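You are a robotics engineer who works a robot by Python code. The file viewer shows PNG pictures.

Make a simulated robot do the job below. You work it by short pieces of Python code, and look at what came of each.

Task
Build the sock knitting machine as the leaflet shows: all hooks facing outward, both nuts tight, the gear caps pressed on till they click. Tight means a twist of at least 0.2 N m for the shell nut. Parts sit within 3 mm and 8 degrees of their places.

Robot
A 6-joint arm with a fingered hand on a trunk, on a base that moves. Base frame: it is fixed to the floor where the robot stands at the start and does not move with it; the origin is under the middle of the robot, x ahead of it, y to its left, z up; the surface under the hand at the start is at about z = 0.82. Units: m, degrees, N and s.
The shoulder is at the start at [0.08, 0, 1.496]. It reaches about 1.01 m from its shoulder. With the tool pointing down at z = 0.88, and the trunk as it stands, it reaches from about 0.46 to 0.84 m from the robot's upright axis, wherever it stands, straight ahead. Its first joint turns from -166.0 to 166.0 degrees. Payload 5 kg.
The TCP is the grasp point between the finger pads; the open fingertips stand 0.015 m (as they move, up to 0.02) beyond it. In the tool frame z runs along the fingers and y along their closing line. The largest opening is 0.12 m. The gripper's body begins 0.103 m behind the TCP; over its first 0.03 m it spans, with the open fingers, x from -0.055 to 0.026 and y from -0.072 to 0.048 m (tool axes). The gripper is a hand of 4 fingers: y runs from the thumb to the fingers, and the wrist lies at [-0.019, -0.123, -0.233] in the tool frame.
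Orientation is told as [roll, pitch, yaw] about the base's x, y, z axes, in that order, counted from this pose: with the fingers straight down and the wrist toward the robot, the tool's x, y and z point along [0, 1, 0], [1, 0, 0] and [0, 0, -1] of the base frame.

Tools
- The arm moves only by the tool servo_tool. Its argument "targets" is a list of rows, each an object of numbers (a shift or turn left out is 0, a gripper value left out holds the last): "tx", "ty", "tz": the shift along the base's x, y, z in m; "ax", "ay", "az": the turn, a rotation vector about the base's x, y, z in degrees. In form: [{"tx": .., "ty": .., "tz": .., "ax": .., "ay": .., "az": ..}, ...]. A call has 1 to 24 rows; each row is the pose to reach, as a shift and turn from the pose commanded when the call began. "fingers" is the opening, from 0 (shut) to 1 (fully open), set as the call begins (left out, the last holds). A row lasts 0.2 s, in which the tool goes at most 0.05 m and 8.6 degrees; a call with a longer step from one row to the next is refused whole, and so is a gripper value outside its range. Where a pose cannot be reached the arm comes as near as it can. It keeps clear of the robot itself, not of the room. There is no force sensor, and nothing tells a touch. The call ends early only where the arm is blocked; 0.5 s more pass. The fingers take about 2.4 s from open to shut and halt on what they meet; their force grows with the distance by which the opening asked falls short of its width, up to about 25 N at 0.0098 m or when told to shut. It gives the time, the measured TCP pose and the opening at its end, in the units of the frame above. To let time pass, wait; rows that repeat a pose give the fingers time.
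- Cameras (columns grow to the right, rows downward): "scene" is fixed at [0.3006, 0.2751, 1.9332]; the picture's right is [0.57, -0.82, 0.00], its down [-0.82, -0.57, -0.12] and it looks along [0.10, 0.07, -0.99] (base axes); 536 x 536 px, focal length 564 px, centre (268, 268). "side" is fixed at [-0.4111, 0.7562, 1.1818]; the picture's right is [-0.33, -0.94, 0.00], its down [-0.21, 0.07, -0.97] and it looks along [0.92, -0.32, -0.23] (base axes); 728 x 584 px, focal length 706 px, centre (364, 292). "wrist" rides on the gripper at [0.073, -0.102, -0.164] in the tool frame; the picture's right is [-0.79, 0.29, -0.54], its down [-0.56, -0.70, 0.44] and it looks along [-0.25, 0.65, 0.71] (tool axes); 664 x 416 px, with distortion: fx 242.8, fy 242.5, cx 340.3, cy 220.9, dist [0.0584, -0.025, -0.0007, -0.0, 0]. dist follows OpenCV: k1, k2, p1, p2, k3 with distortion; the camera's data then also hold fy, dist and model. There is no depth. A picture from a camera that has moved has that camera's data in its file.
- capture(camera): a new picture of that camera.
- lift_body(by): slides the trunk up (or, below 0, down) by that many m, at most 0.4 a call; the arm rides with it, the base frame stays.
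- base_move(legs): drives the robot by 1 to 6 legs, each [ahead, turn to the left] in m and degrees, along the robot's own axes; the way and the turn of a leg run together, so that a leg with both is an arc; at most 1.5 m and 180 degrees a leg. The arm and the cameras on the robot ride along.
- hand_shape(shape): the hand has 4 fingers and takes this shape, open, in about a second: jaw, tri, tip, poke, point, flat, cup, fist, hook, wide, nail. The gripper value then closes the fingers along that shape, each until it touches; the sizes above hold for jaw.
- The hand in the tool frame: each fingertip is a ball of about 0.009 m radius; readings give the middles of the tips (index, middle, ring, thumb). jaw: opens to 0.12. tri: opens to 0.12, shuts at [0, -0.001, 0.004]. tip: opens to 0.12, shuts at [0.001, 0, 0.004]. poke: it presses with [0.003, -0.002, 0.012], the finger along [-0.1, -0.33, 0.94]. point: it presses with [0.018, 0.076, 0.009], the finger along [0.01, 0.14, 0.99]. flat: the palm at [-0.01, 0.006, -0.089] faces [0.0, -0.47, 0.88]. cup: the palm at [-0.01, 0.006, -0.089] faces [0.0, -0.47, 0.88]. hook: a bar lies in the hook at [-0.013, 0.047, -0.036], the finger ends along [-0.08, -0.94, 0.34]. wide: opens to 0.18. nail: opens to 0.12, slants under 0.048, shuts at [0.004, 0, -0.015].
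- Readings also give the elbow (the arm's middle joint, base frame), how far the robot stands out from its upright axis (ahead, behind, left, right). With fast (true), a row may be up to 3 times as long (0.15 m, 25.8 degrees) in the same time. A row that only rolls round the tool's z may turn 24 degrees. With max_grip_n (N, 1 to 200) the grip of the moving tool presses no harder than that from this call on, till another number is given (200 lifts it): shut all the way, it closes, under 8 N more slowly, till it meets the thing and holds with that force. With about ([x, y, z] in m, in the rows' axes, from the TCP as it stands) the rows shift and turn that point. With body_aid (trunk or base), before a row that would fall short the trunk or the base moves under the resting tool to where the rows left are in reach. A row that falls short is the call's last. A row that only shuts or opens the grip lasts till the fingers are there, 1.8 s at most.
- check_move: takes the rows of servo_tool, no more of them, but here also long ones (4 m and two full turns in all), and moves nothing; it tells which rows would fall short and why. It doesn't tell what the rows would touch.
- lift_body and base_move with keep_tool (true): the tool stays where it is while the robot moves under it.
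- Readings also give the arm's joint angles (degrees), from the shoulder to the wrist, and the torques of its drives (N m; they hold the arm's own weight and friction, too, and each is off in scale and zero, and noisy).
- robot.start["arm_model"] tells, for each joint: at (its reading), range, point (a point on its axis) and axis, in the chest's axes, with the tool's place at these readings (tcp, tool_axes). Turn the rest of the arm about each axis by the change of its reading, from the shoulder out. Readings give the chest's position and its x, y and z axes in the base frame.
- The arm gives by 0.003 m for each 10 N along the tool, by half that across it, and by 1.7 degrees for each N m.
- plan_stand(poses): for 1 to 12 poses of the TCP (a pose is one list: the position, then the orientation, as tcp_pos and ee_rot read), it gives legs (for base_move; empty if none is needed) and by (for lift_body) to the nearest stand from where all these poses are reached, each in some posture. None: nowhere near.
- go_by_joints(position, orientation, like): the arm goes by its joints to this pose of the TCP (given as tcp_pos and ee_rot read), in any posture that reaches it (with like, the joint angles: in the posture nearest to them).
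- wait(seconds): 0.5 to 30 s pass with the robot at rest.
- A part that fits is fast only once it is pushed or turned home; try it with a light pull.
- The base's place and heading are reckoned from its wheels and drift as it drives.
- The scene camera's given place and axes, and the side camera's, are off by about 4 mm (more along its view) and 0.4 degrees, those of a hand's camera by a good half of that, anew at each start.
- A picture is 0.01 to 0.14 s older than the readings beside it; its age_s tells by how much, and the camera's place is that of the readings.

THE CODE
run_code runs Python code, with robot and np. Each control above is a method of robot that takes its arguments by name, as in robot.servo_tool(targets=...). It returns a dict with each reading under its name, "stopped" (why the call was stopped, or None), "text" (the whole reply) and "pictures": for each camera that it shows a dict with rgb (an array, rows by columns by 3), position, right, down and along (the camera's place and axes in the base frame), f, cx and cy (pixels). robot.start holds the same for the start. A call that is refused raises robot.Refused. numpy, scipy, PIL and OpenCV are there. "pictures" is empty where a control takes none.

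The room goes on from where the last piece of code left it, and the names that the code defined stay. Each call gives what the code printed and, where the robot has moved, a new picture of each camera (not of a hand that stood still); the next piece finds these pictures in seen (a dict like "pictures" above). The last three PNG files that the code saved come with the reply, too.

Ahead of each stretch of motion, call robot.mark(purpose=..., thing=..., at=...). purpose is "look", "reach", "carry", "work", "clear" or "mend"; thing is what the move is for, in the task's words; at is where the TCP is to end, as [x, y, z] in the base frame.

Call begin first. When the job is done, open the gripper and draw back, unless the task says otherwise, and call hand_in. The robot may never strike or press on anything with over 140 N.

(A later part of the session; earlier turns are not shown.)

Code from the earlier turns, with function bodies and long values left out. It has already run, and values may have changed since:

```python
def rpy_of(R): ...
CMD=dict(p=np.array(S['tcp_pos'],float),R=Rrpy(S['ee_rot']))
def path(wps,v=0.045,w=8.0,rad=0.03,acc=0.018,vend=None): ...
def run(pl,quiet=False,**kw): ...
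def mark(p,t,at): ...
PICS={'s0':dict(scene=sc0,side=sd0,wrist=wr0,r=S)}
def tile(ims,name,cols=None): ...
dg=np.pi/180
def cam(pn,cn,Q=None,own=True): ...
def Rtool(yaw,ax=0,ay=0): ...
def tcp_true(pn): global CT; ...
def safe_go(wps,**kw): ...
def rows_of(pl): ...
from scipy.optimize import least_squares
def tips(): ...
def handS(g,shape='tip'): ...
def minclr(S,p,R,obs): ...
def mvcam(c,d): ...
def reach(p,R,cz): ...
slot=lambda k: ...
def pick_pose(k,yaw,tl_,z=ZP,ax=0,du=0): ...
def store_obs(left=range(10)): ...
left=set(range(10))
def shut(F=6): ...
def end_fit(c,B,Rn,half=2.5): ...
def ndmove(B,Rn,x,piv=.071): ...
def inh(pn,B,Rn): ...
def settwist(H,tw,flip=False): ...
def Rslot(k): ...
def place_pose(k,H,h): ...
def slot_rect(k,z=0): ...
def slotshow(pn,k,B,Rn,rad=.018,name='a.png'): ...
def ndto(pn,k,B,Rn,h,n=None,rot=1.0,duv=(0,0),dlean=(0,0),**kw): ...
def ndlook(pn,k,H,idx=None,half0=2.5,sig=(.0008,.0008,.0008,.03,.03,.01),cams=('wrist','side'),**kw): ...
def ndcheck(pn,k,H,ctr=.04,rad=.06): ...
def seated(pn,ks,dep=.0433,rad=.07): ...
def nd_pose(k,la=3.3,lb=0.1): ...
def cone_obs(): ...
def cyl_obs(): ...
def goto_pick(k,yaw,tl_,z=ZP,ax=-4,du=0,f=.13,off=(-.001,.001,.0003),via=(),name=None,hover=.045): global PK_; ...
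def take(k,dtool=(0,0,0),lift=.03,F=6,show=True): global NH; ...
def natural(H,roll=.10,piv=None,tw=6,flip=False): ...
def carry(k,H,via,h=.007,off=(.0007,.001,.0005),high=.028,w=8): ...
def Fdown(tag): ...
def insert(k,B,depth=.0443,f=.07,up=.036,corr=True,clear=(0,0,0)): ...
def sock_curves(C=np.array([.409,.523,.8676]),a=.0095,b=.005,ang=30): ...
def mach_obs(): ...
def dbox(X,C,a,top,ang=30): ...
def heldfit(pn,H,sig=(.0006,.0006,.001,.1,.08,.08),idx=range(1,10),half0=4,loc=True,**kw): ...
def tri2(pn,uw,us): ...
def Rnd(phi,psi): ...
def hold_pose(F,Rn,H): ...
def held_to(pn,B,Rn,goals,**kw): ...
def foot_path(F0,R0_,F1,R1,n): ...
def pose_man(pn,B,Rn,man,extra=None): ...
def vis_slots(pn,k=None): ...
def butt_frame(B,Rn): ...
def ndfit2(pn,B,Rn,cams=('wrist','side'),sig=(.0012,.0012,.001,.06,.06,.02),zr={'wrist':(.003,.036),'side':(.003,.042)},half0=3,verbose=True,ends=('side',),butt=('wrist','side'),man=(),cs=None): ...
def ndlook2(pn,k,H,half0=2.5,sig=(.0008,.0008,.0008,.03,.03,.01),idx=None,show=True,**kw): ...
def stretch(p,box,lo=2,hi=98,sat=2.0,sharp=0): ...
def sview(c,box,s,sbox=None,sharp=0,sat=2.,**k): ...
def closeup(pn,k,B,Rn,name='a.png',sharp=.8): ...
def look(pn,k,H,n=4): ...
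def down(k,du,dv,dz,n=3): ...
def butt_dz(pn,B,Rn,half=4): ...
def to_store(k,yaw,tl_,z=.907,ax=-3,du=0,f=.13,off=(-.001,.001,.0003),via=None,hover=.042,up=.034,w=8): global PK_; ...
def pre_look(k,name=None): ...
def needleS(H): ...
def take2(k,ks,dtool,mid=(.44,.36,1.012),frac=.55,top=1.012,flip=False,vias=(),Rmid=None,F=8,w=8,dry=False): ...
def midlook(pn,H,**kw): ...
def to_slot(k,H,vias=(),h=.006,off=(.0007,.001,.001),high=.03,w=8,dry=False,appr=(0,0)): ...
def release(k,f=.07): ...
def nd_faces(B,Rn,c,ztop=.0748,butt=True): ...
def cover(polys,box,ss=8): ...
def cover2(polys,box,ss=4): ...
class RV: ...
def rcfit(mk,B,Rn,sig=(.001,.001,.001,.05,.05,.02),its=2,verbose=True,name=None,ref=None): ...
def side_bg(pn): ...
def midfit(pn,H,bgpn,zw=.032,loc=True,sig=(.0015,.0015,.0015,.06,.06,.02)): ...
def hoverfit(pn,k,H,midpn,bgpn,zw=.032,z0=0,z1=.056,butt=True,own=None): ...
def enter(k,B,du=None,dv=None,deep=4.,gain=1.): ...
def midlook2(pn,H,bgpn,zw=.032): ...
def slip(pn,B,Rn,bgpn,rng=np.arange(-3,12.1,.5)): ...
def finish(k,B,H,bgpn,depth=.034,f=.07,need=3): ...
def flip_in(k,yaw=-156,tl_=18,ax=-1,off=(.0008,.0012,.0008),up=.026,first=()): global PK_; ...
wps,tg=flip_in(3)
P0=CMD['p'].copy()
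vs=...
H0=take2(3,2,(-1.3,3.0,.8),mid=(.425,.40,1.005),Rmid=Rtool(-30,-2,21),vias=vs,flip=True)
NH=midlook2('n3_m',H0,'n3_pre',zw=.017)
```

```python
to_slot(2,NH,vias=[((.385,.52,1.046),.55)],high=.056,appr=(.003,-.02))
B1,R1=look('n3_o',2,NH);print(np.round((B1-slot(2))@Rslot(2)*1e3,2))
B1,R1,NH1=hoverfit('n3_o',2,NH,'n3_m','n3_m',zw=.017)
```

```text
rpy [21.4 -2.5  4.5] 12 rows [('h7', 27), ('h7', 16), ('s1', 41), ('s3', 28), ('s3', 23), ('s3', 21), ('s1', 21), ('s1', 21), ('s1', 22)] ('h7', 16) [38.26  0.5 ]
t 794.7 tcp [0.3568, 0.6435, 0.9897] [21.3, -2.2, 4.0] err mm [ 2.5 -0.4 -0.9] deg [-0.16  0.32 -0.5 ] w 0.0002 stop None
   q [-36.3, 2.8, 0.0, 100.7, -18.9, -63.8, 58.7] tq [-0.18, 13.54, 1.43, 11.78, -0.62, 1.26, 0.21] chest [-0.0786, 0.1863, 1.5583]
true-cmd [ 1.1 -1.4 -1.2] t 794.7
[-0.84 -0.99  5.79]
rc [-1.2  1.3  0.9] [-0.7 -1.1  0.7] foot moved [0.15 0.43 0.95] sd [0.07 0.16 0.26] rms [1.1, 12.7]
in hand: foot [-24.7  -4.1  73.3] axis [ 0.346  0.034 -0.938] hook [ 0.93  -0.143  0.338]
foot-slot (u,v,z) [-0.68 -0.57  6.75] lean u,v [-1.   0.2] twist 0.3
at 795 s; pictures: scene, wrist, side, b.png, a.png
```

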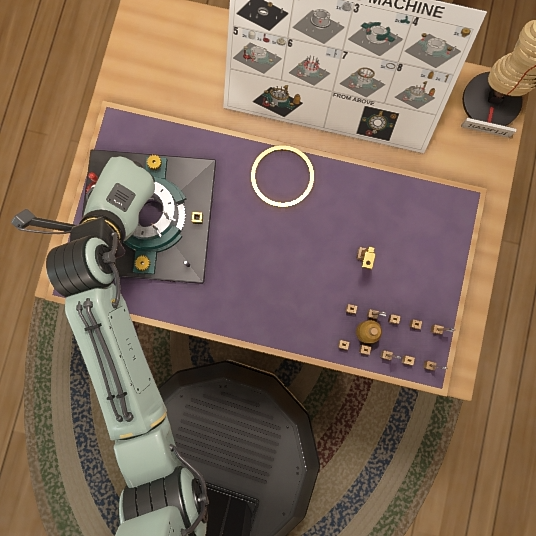

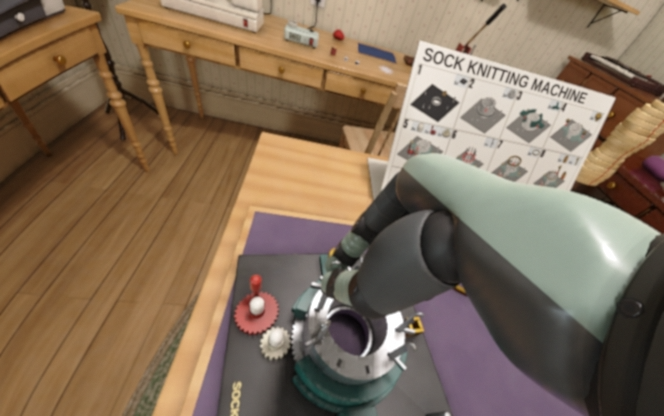

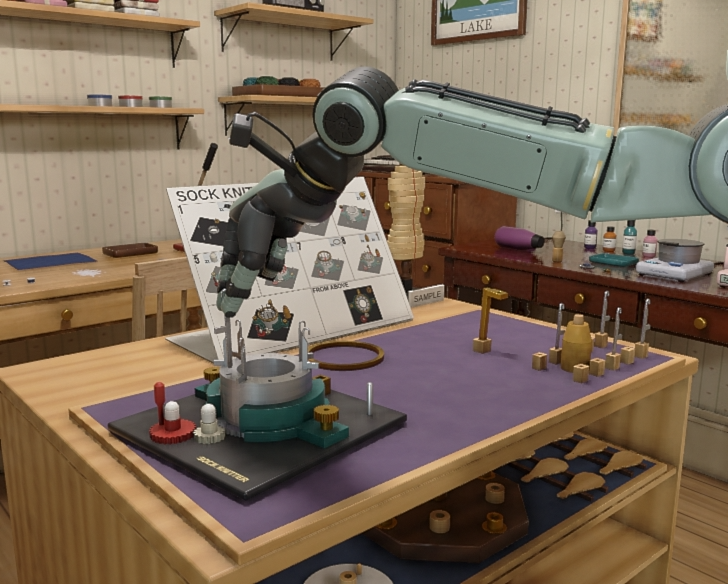

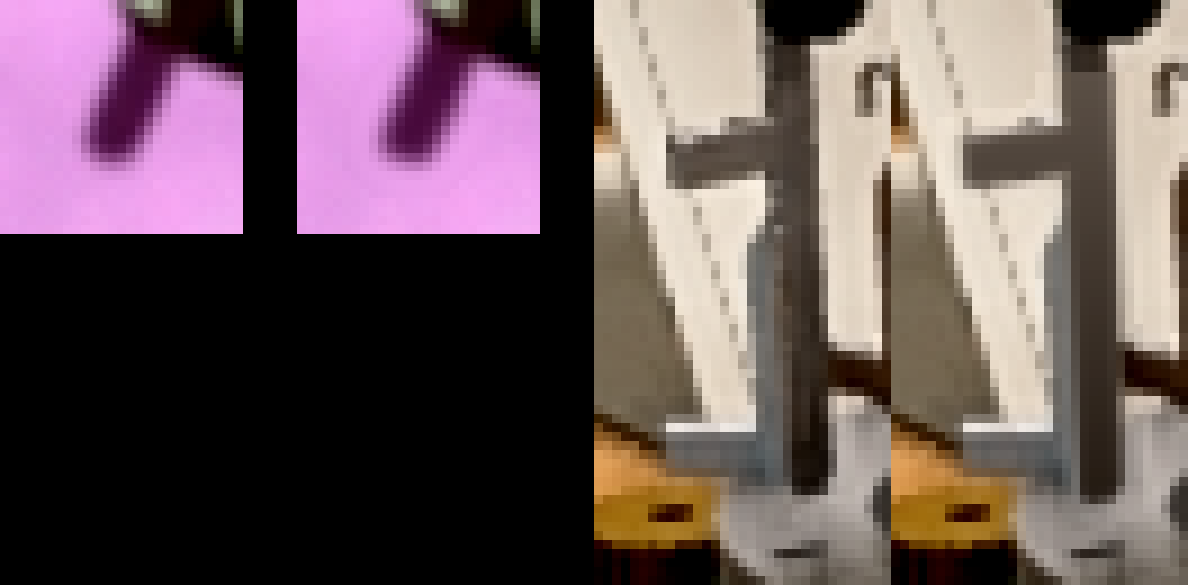

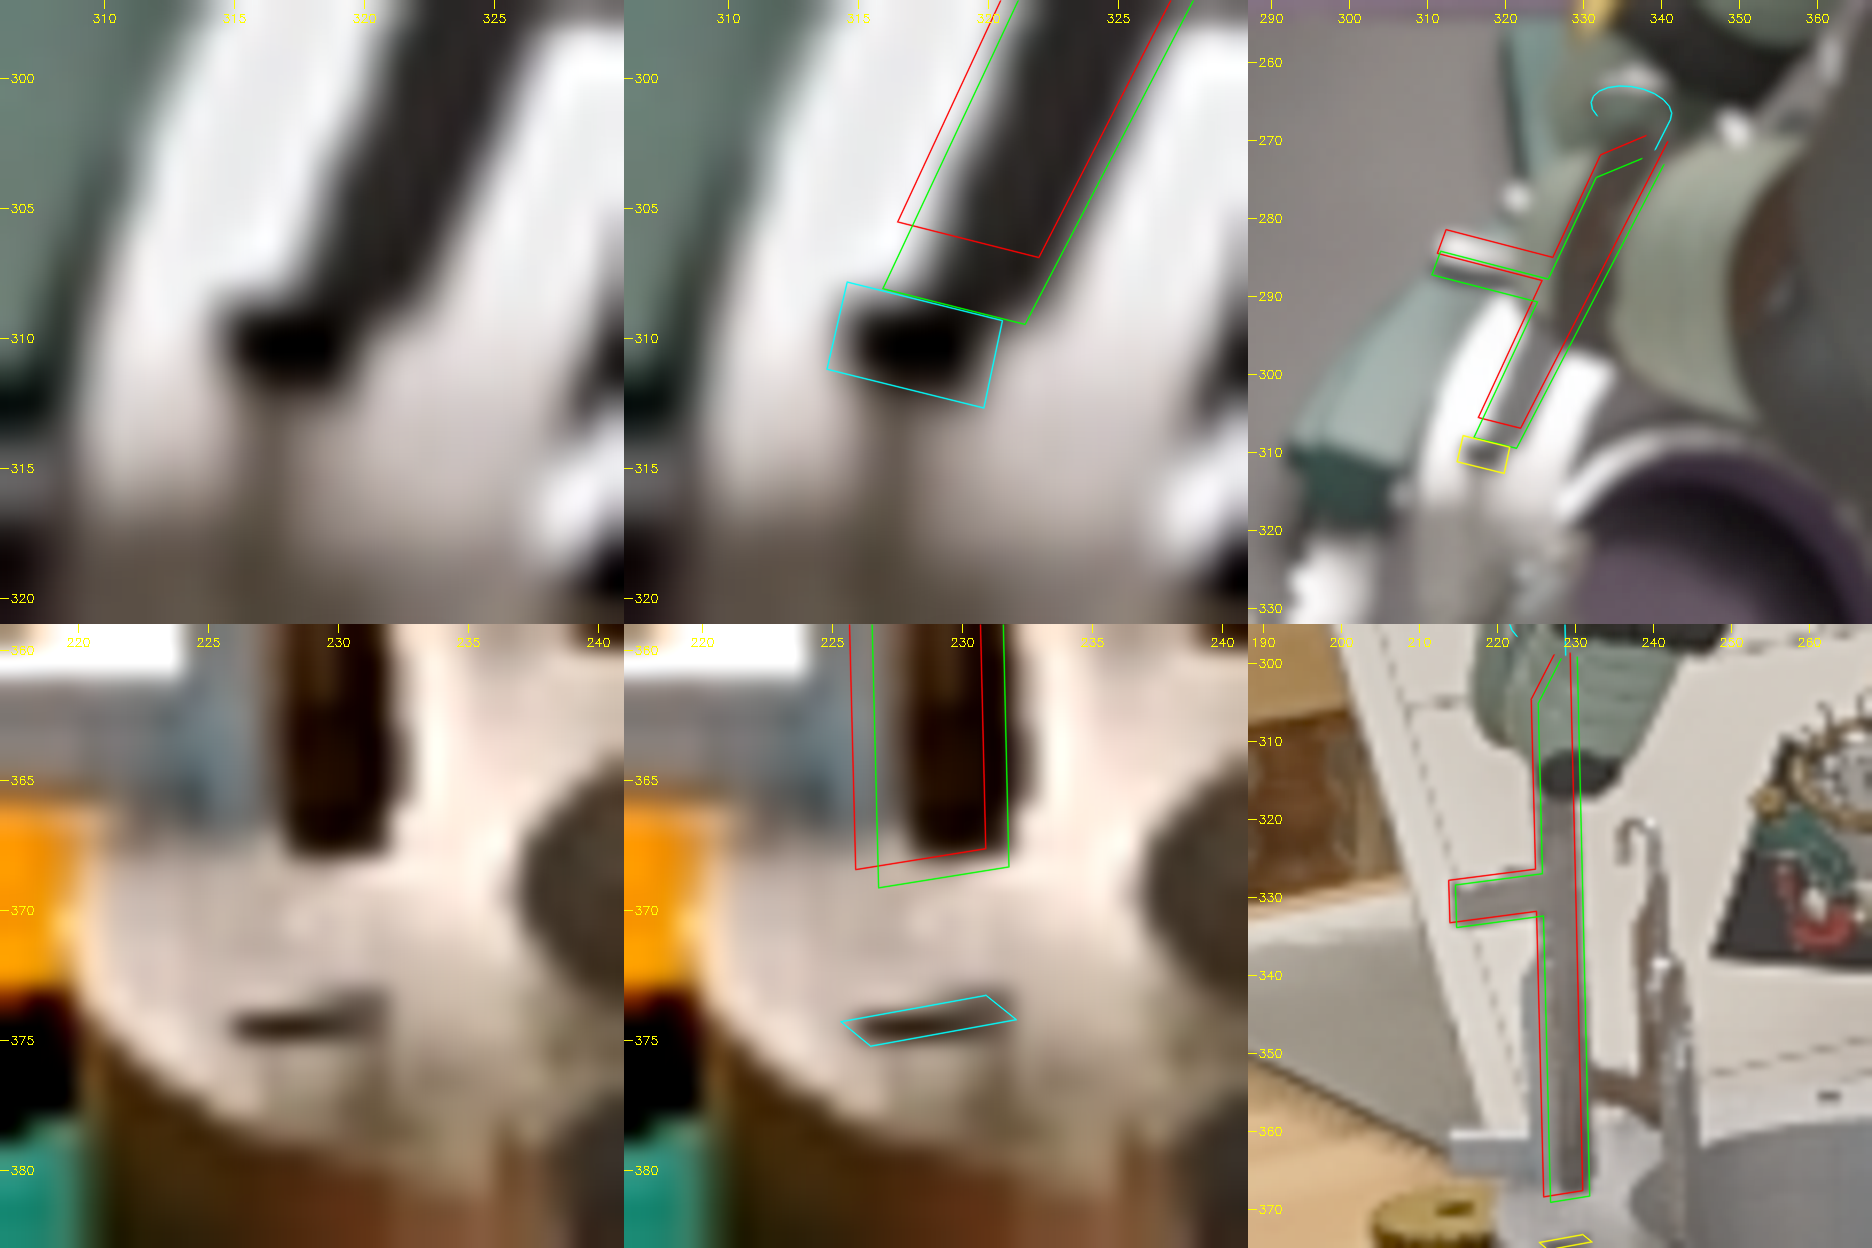

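```python
def hoverfit(pn,k,H,midpn,bgpn,zw=.032,zh=None,butt=True,z1=.056,sp=.02):
    p,R=tcp_true(pn);ch=cam(pn,'wrist');cw=dict(ch);cw['f32']=PICS[midpn]['wrist']['f32'];cs_=cam(pn,'side');B,Rn=p+R@H[0],R@H[1]
    sig=np.array([.0008,.0008,.001,.02,.02,.01,sp]);x=np.zeros(7)
    P1=lambda x:ndmove(B,Rn,x[:6]);P2=lambda x:ndmove(*P1(x),np.array([0,0,0,0,x[6],0]),piv=.074)
    for it in range(3):
        V=[(RV(cw,*P1(x),0,zw),P1),(RV(cs_,*P2(x),0,z1,bg=side_bg(bgpn),blur=.45,pad=3,butt=butt,wt=1.),P2)]+([(RV(ch,*P2(x),zh[0],zh[1],pad=3,wt=.5),P2)] if zh else [])
        sd=[max(1.5,np.std(v.res(*P(x))))*5/v.wt for v,P in V]
        s=least_squares(lambda y:np.concatenate([v.res(*P(y*1e-3))/d for (v,P),d in zip(V,sd)]+[y*1e-3/sig]),x*1e3,x_scale=[.3,.3,.3,5,5,20,5],max_nfev=25,xtol=1e-3,ftol=1e-4);x=s.x*1e-3
    B2,R2=P2(x);print('hf',np.round(x[:3]*1e3,1),np.round(x[3:]/dg,1),'foot moved',np.round((B2-B)@Rn*1e3,2),'rms',[round(float(np.std(v.res(*P(x)))),1) for v,P in V])
    H1=inh(pn,B2,R2);closeup(pn,k,B2,R2);return B2,R2,H1
B1,R1,NH1=hoverfit('n3_o',2,NH,'n3_m','n3_m',zw=.017)
B1,R1,NH1=hoverfit('n3_o',2,NH,'n3_m','n3_m',zw=.017,zh=(.006,.018))
```

```text
hf [-0.7  1.2  1.1] [-0.7 -0.7  0.6  0.9] foot moved [-0.96  0.39  1.1 ] rms [0.9, 8.9]
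in hand: foot [-25.7  -3.9  72.8] axis [ 0.367  0.032 -0.93 ] hook [ 0.922 -0.143  0.359]
foot-slot (u,v,z) [-1.79 -0.6   6.9 ] lean u,v [0.3 0.2] twist 0.2
hf [-0.7  1.3  1.1] [-0.7 -0.7  0.6  0.9] foot moved [-0.93  0.39  1.1 ] rms [0.9, 8.9, 4.9]
in hand: foot [-25.6  -3.9  72.8] axis [ 0.367  0.031 -0.93 ] hook [ 0.922 -0.143  0.359]
foot-slot (u,v,z) [-1.76 -0.6   6.9 ] lean u,v [0.2 0.2] twist 0.2
at 795 s; pictures: a.png
```

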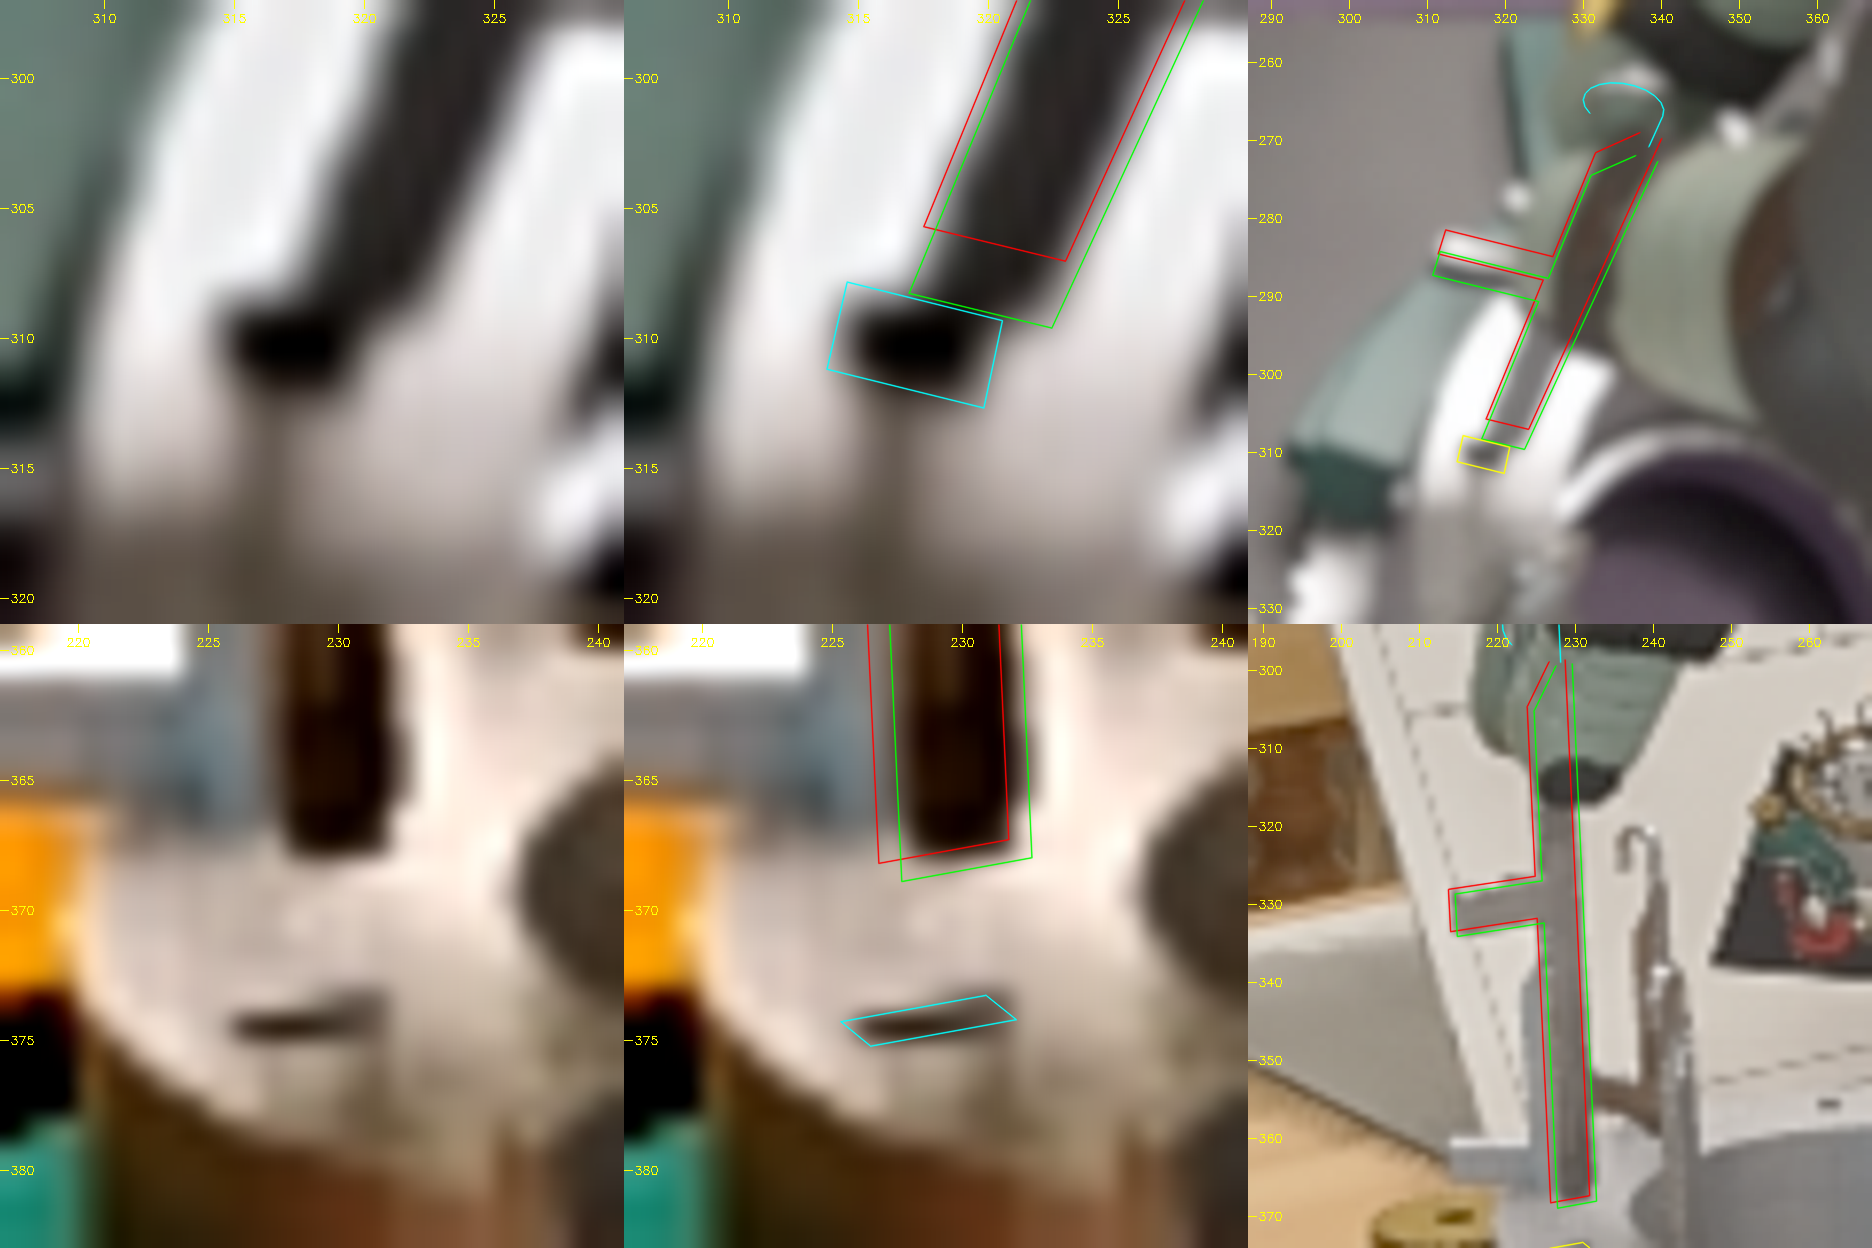

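```python
NH=NH1;ndto('n3_o',2,B1,R1,.0012,duv=(0,-.1))
B2,R2=look('n3_o2',2,NH);print(np.round((B2-slot(2))@Rslot(2)*1e3,2));B2,R2,NH1=hoverfit('n3_o2',2,NH,'n3_m','n3_m',zw=.017,zh=(.008,.018))
```

```text
true-cmd [ 0.7 -1.6  0.3] t 795.6
[0.26 0.2  2.74]
hf [ 0.1 -0.  -1.3] [-0.4 -0.7  0.2  1. ] foot moved [-0.25 -0.46 -1.27] rms [0.9, 11.2, 4.2]
in hand: foot [-26.3  -3.5  73.9] axis [ 0.37   0.024 -0.929] hook [ 0.92  -0.146  0.363]
foot-slot (u,v,z) [ 0.02 -0.26  1.47] lean u,v [-0.1  0.5] twist 0.3
at 796 s; pictures: scene, wrist, side, a.png
```

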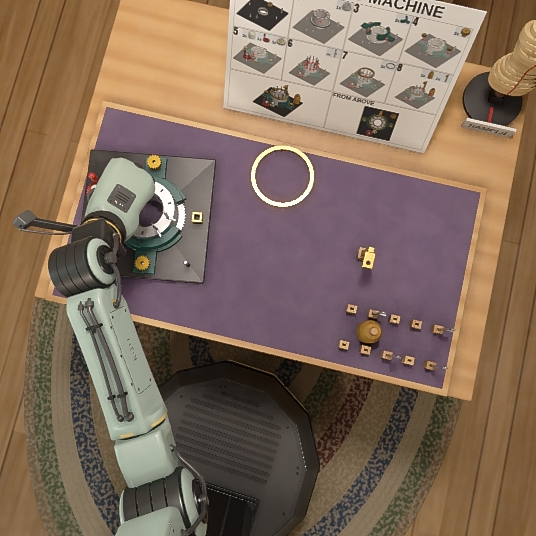

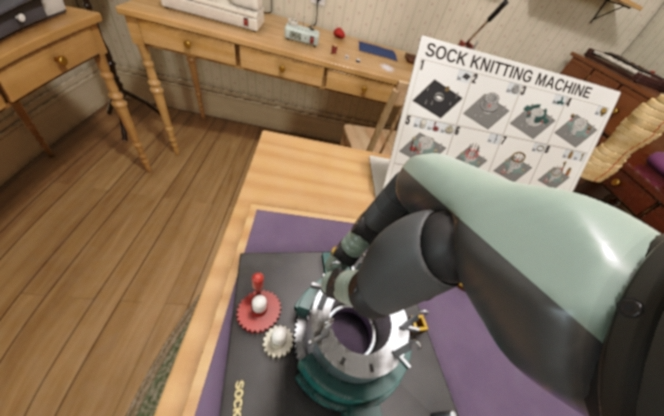

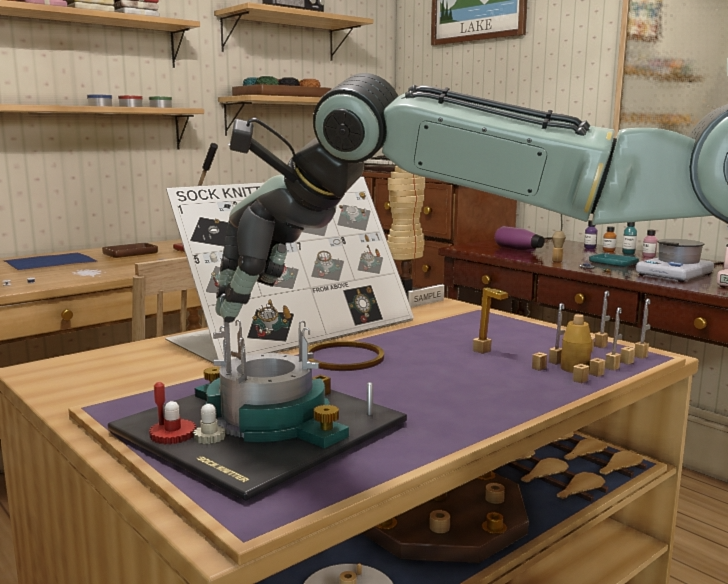

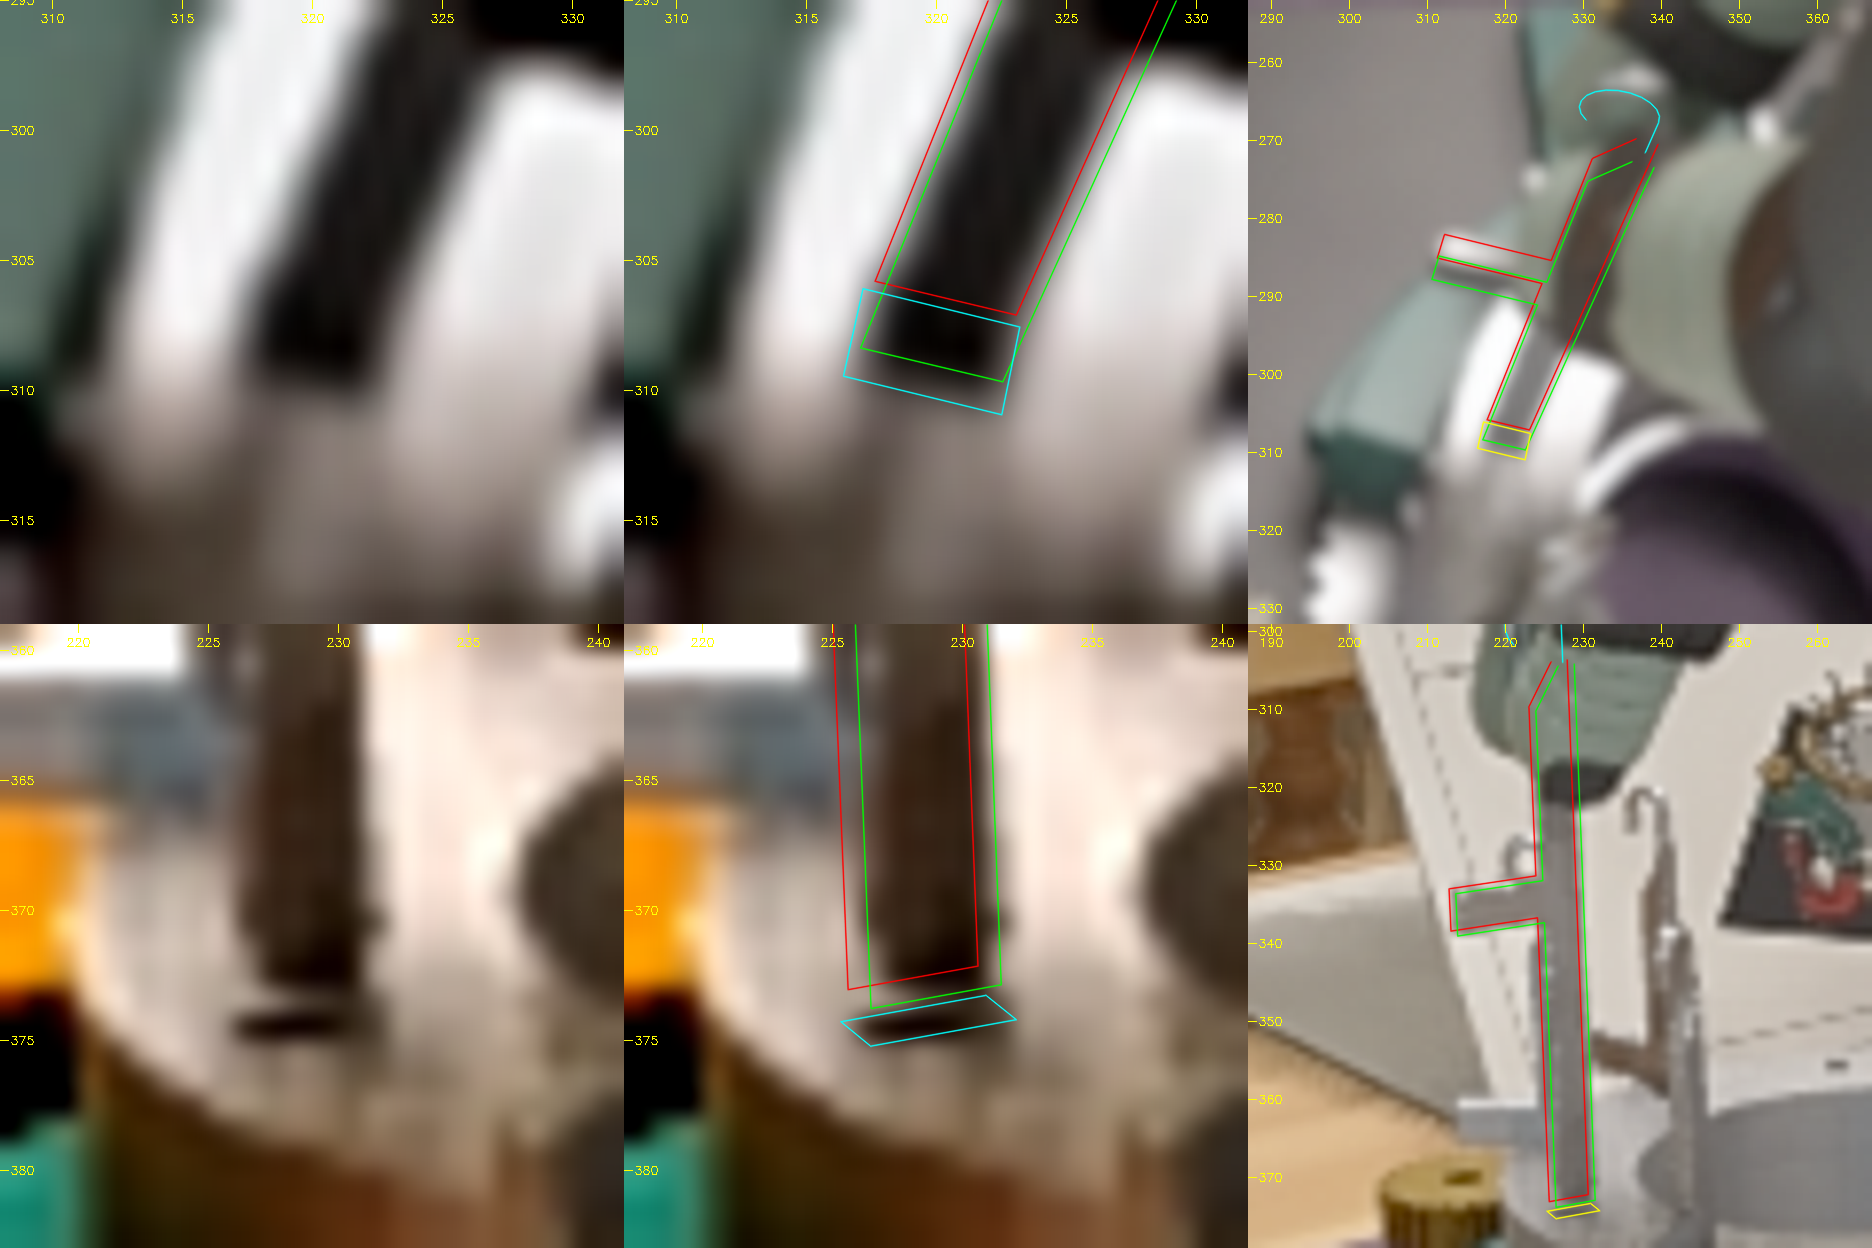

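```python
NH=NH1;enter(2,B2,du=.1,dv=0.0)
B3,R3=look('n3_i',2,NH,3);closeup('n3_i',2,B3,R3);print(slip('n3_o2',B2,R2,'n3_m'),slip('n3_i',B3,R3,'n3_m'))
```

```text
true-cmd [-1.  -0.7  2.4] t 796.6
foot-slot (u,v,z) [ 1.45  1.09 -1.95] lean u,v [-0.1  0.6] twist 0.4
(0.0, 11.3, 17.4) (1.5, 12.2, 16.1)
at 797 s; pictures: scene, wrist, side, a.png
```

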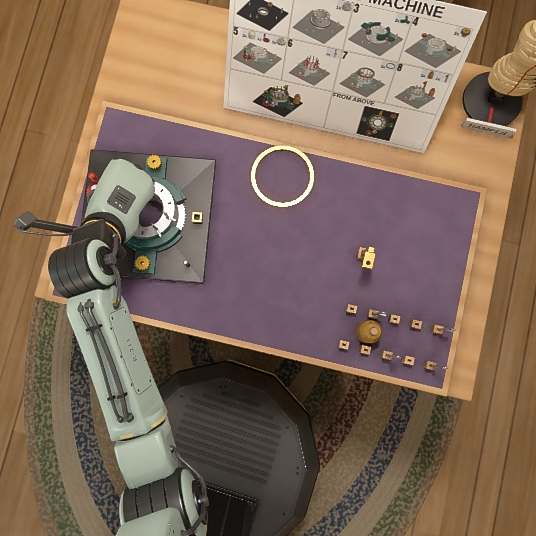

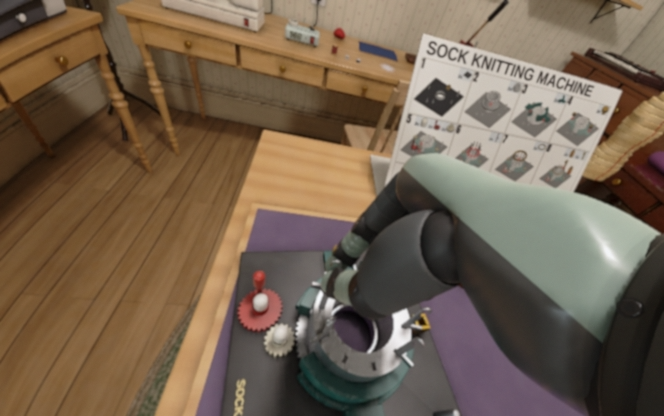

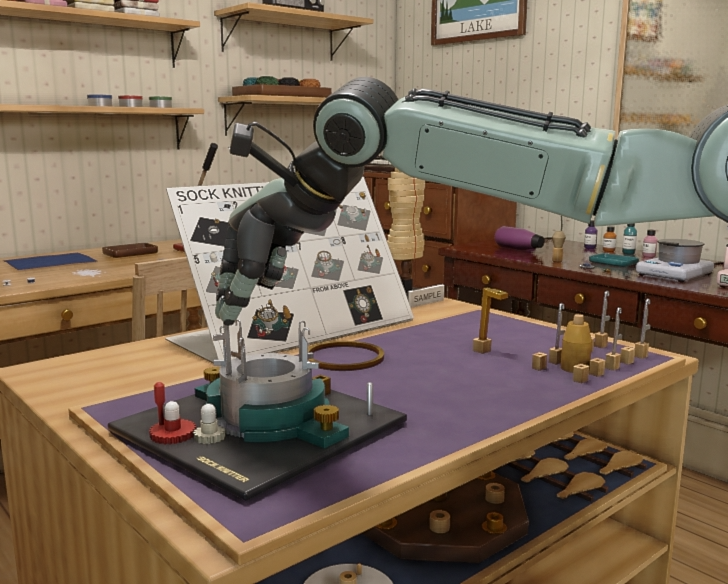

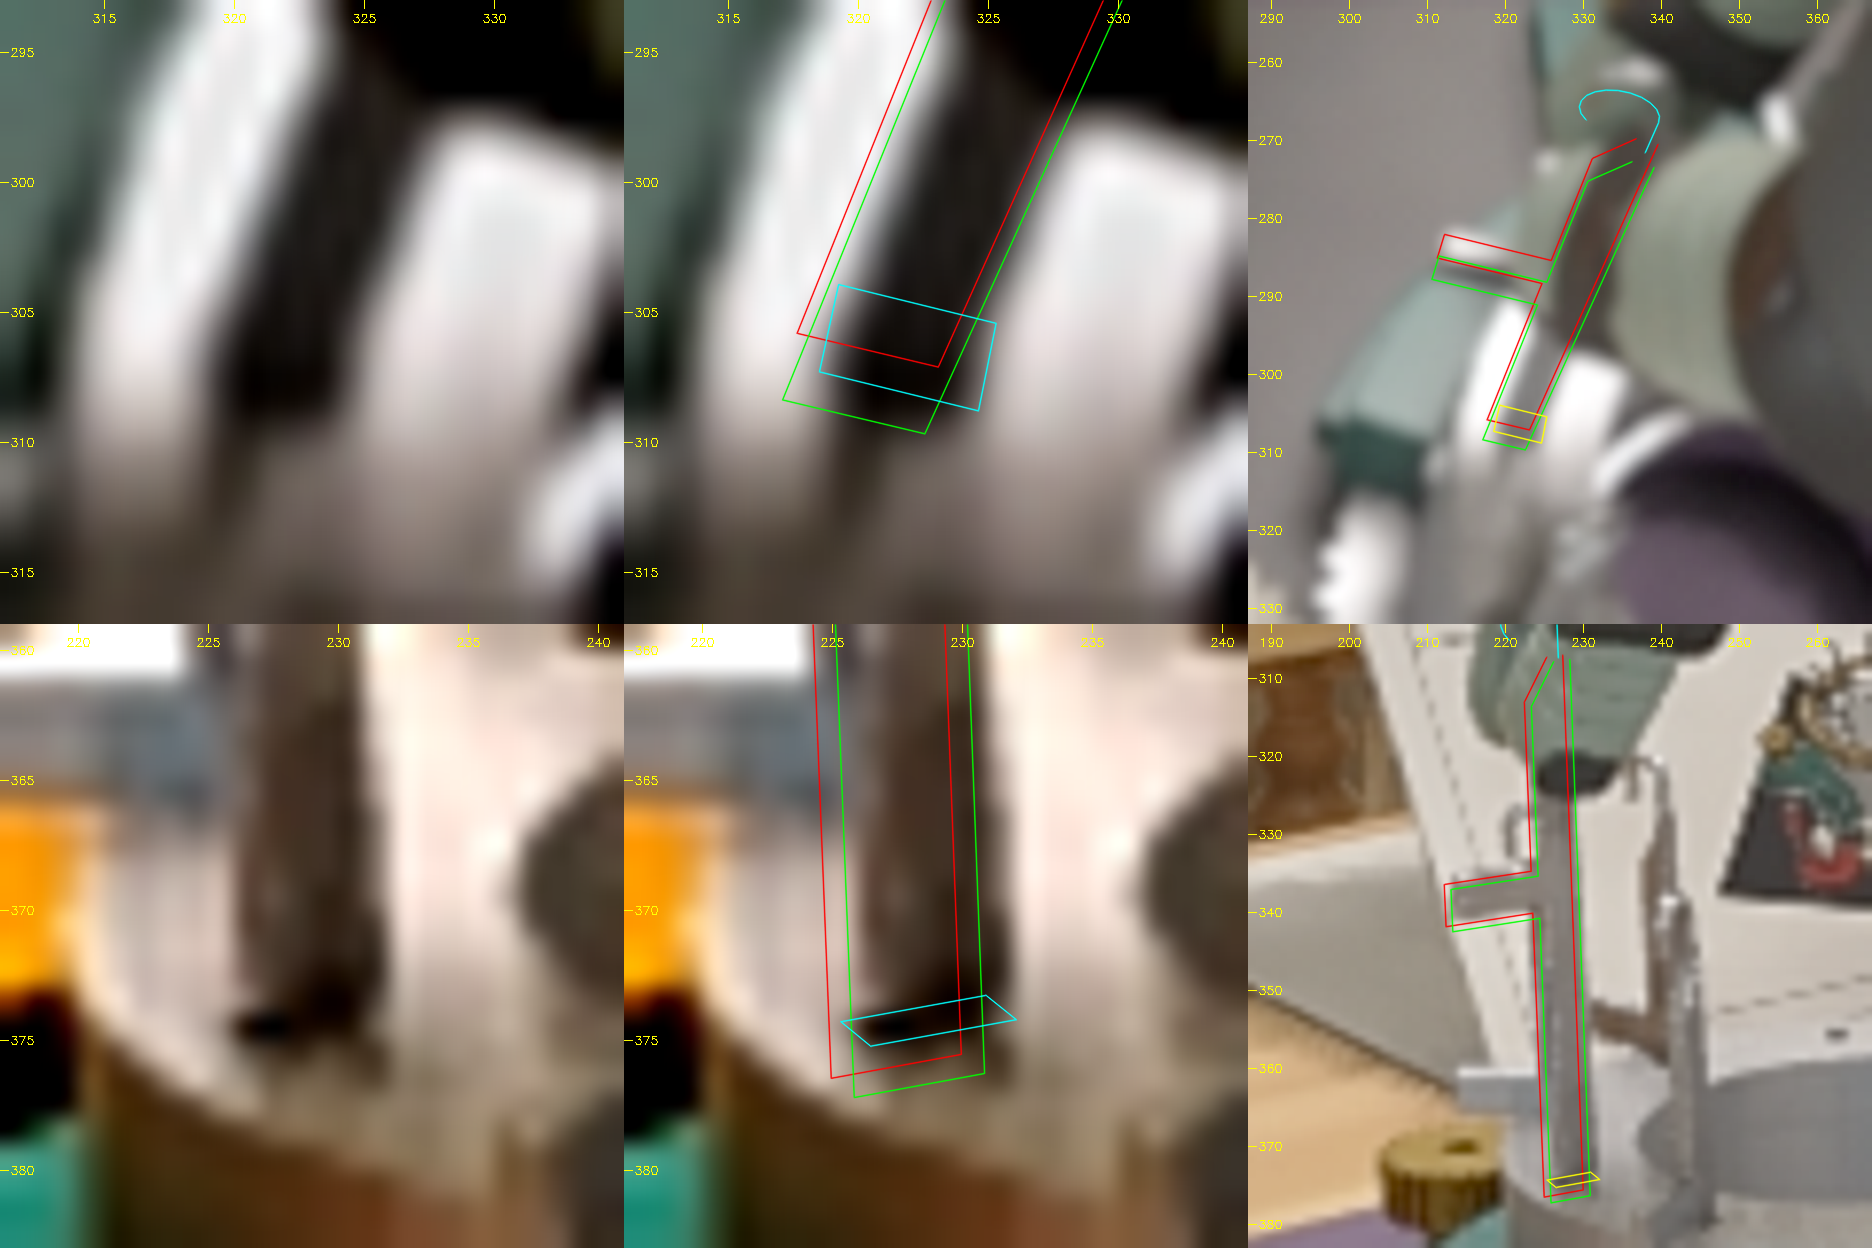

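```python
print(Fdown('miss'))
mark('mend','needle',CMD['p']+[0,0,-.012])
run([(CMD['p']+[0,0,.0035],CMD['R']),(CMD['p']+Rslot(2)@[0,-.0008,.0052],CMD['R']),(CMD['p']+Rslot(2)@[0,-.0008,.0044],CMD['R'])],quiet=True)
B2,R2=look('n3_o3',2,NH);print(np.round((B2-slot(2))@Rslot(2)*1e3,2),slip('n3_o3',B2,R2,'n3_m'))
tile([sview(cam(pn,cn),b,24,grid=5,sharp=.8 if cn=='wrist' else 0,sat=1.3,curves=[slot_rect(2)]) for cn,b in(('wrist',(308,296,334,322)),('side',(216,358,242,384))) for pn in('n3_o2','n3_i','n3_o3')],'b.png',3)
closeup('n3_o3',2,B2,R2)
```

```text
miss t 796.6 yaw 4 F [-2.2 -0.5  4.4] Tz 0.11 w 0.0002 [[3.3, 6.1, 4.7], [1.2, -10.0, 2.9]] err [ 0.2 -0.1 -1.6]
4.940305748601225
true-cmd [-0.2 -1.5 -0.2] t 797.2
[ 0.29 -0.23 -0.11] (0.5, 11.7, 17.2)
foot-slot (u,v,z) [ 0.29 -0.23 -0.11] lean u,v [0.  0.5] twist 0.3
at 797 s; pictures: scene, wrist, side, b.png, a.png
```

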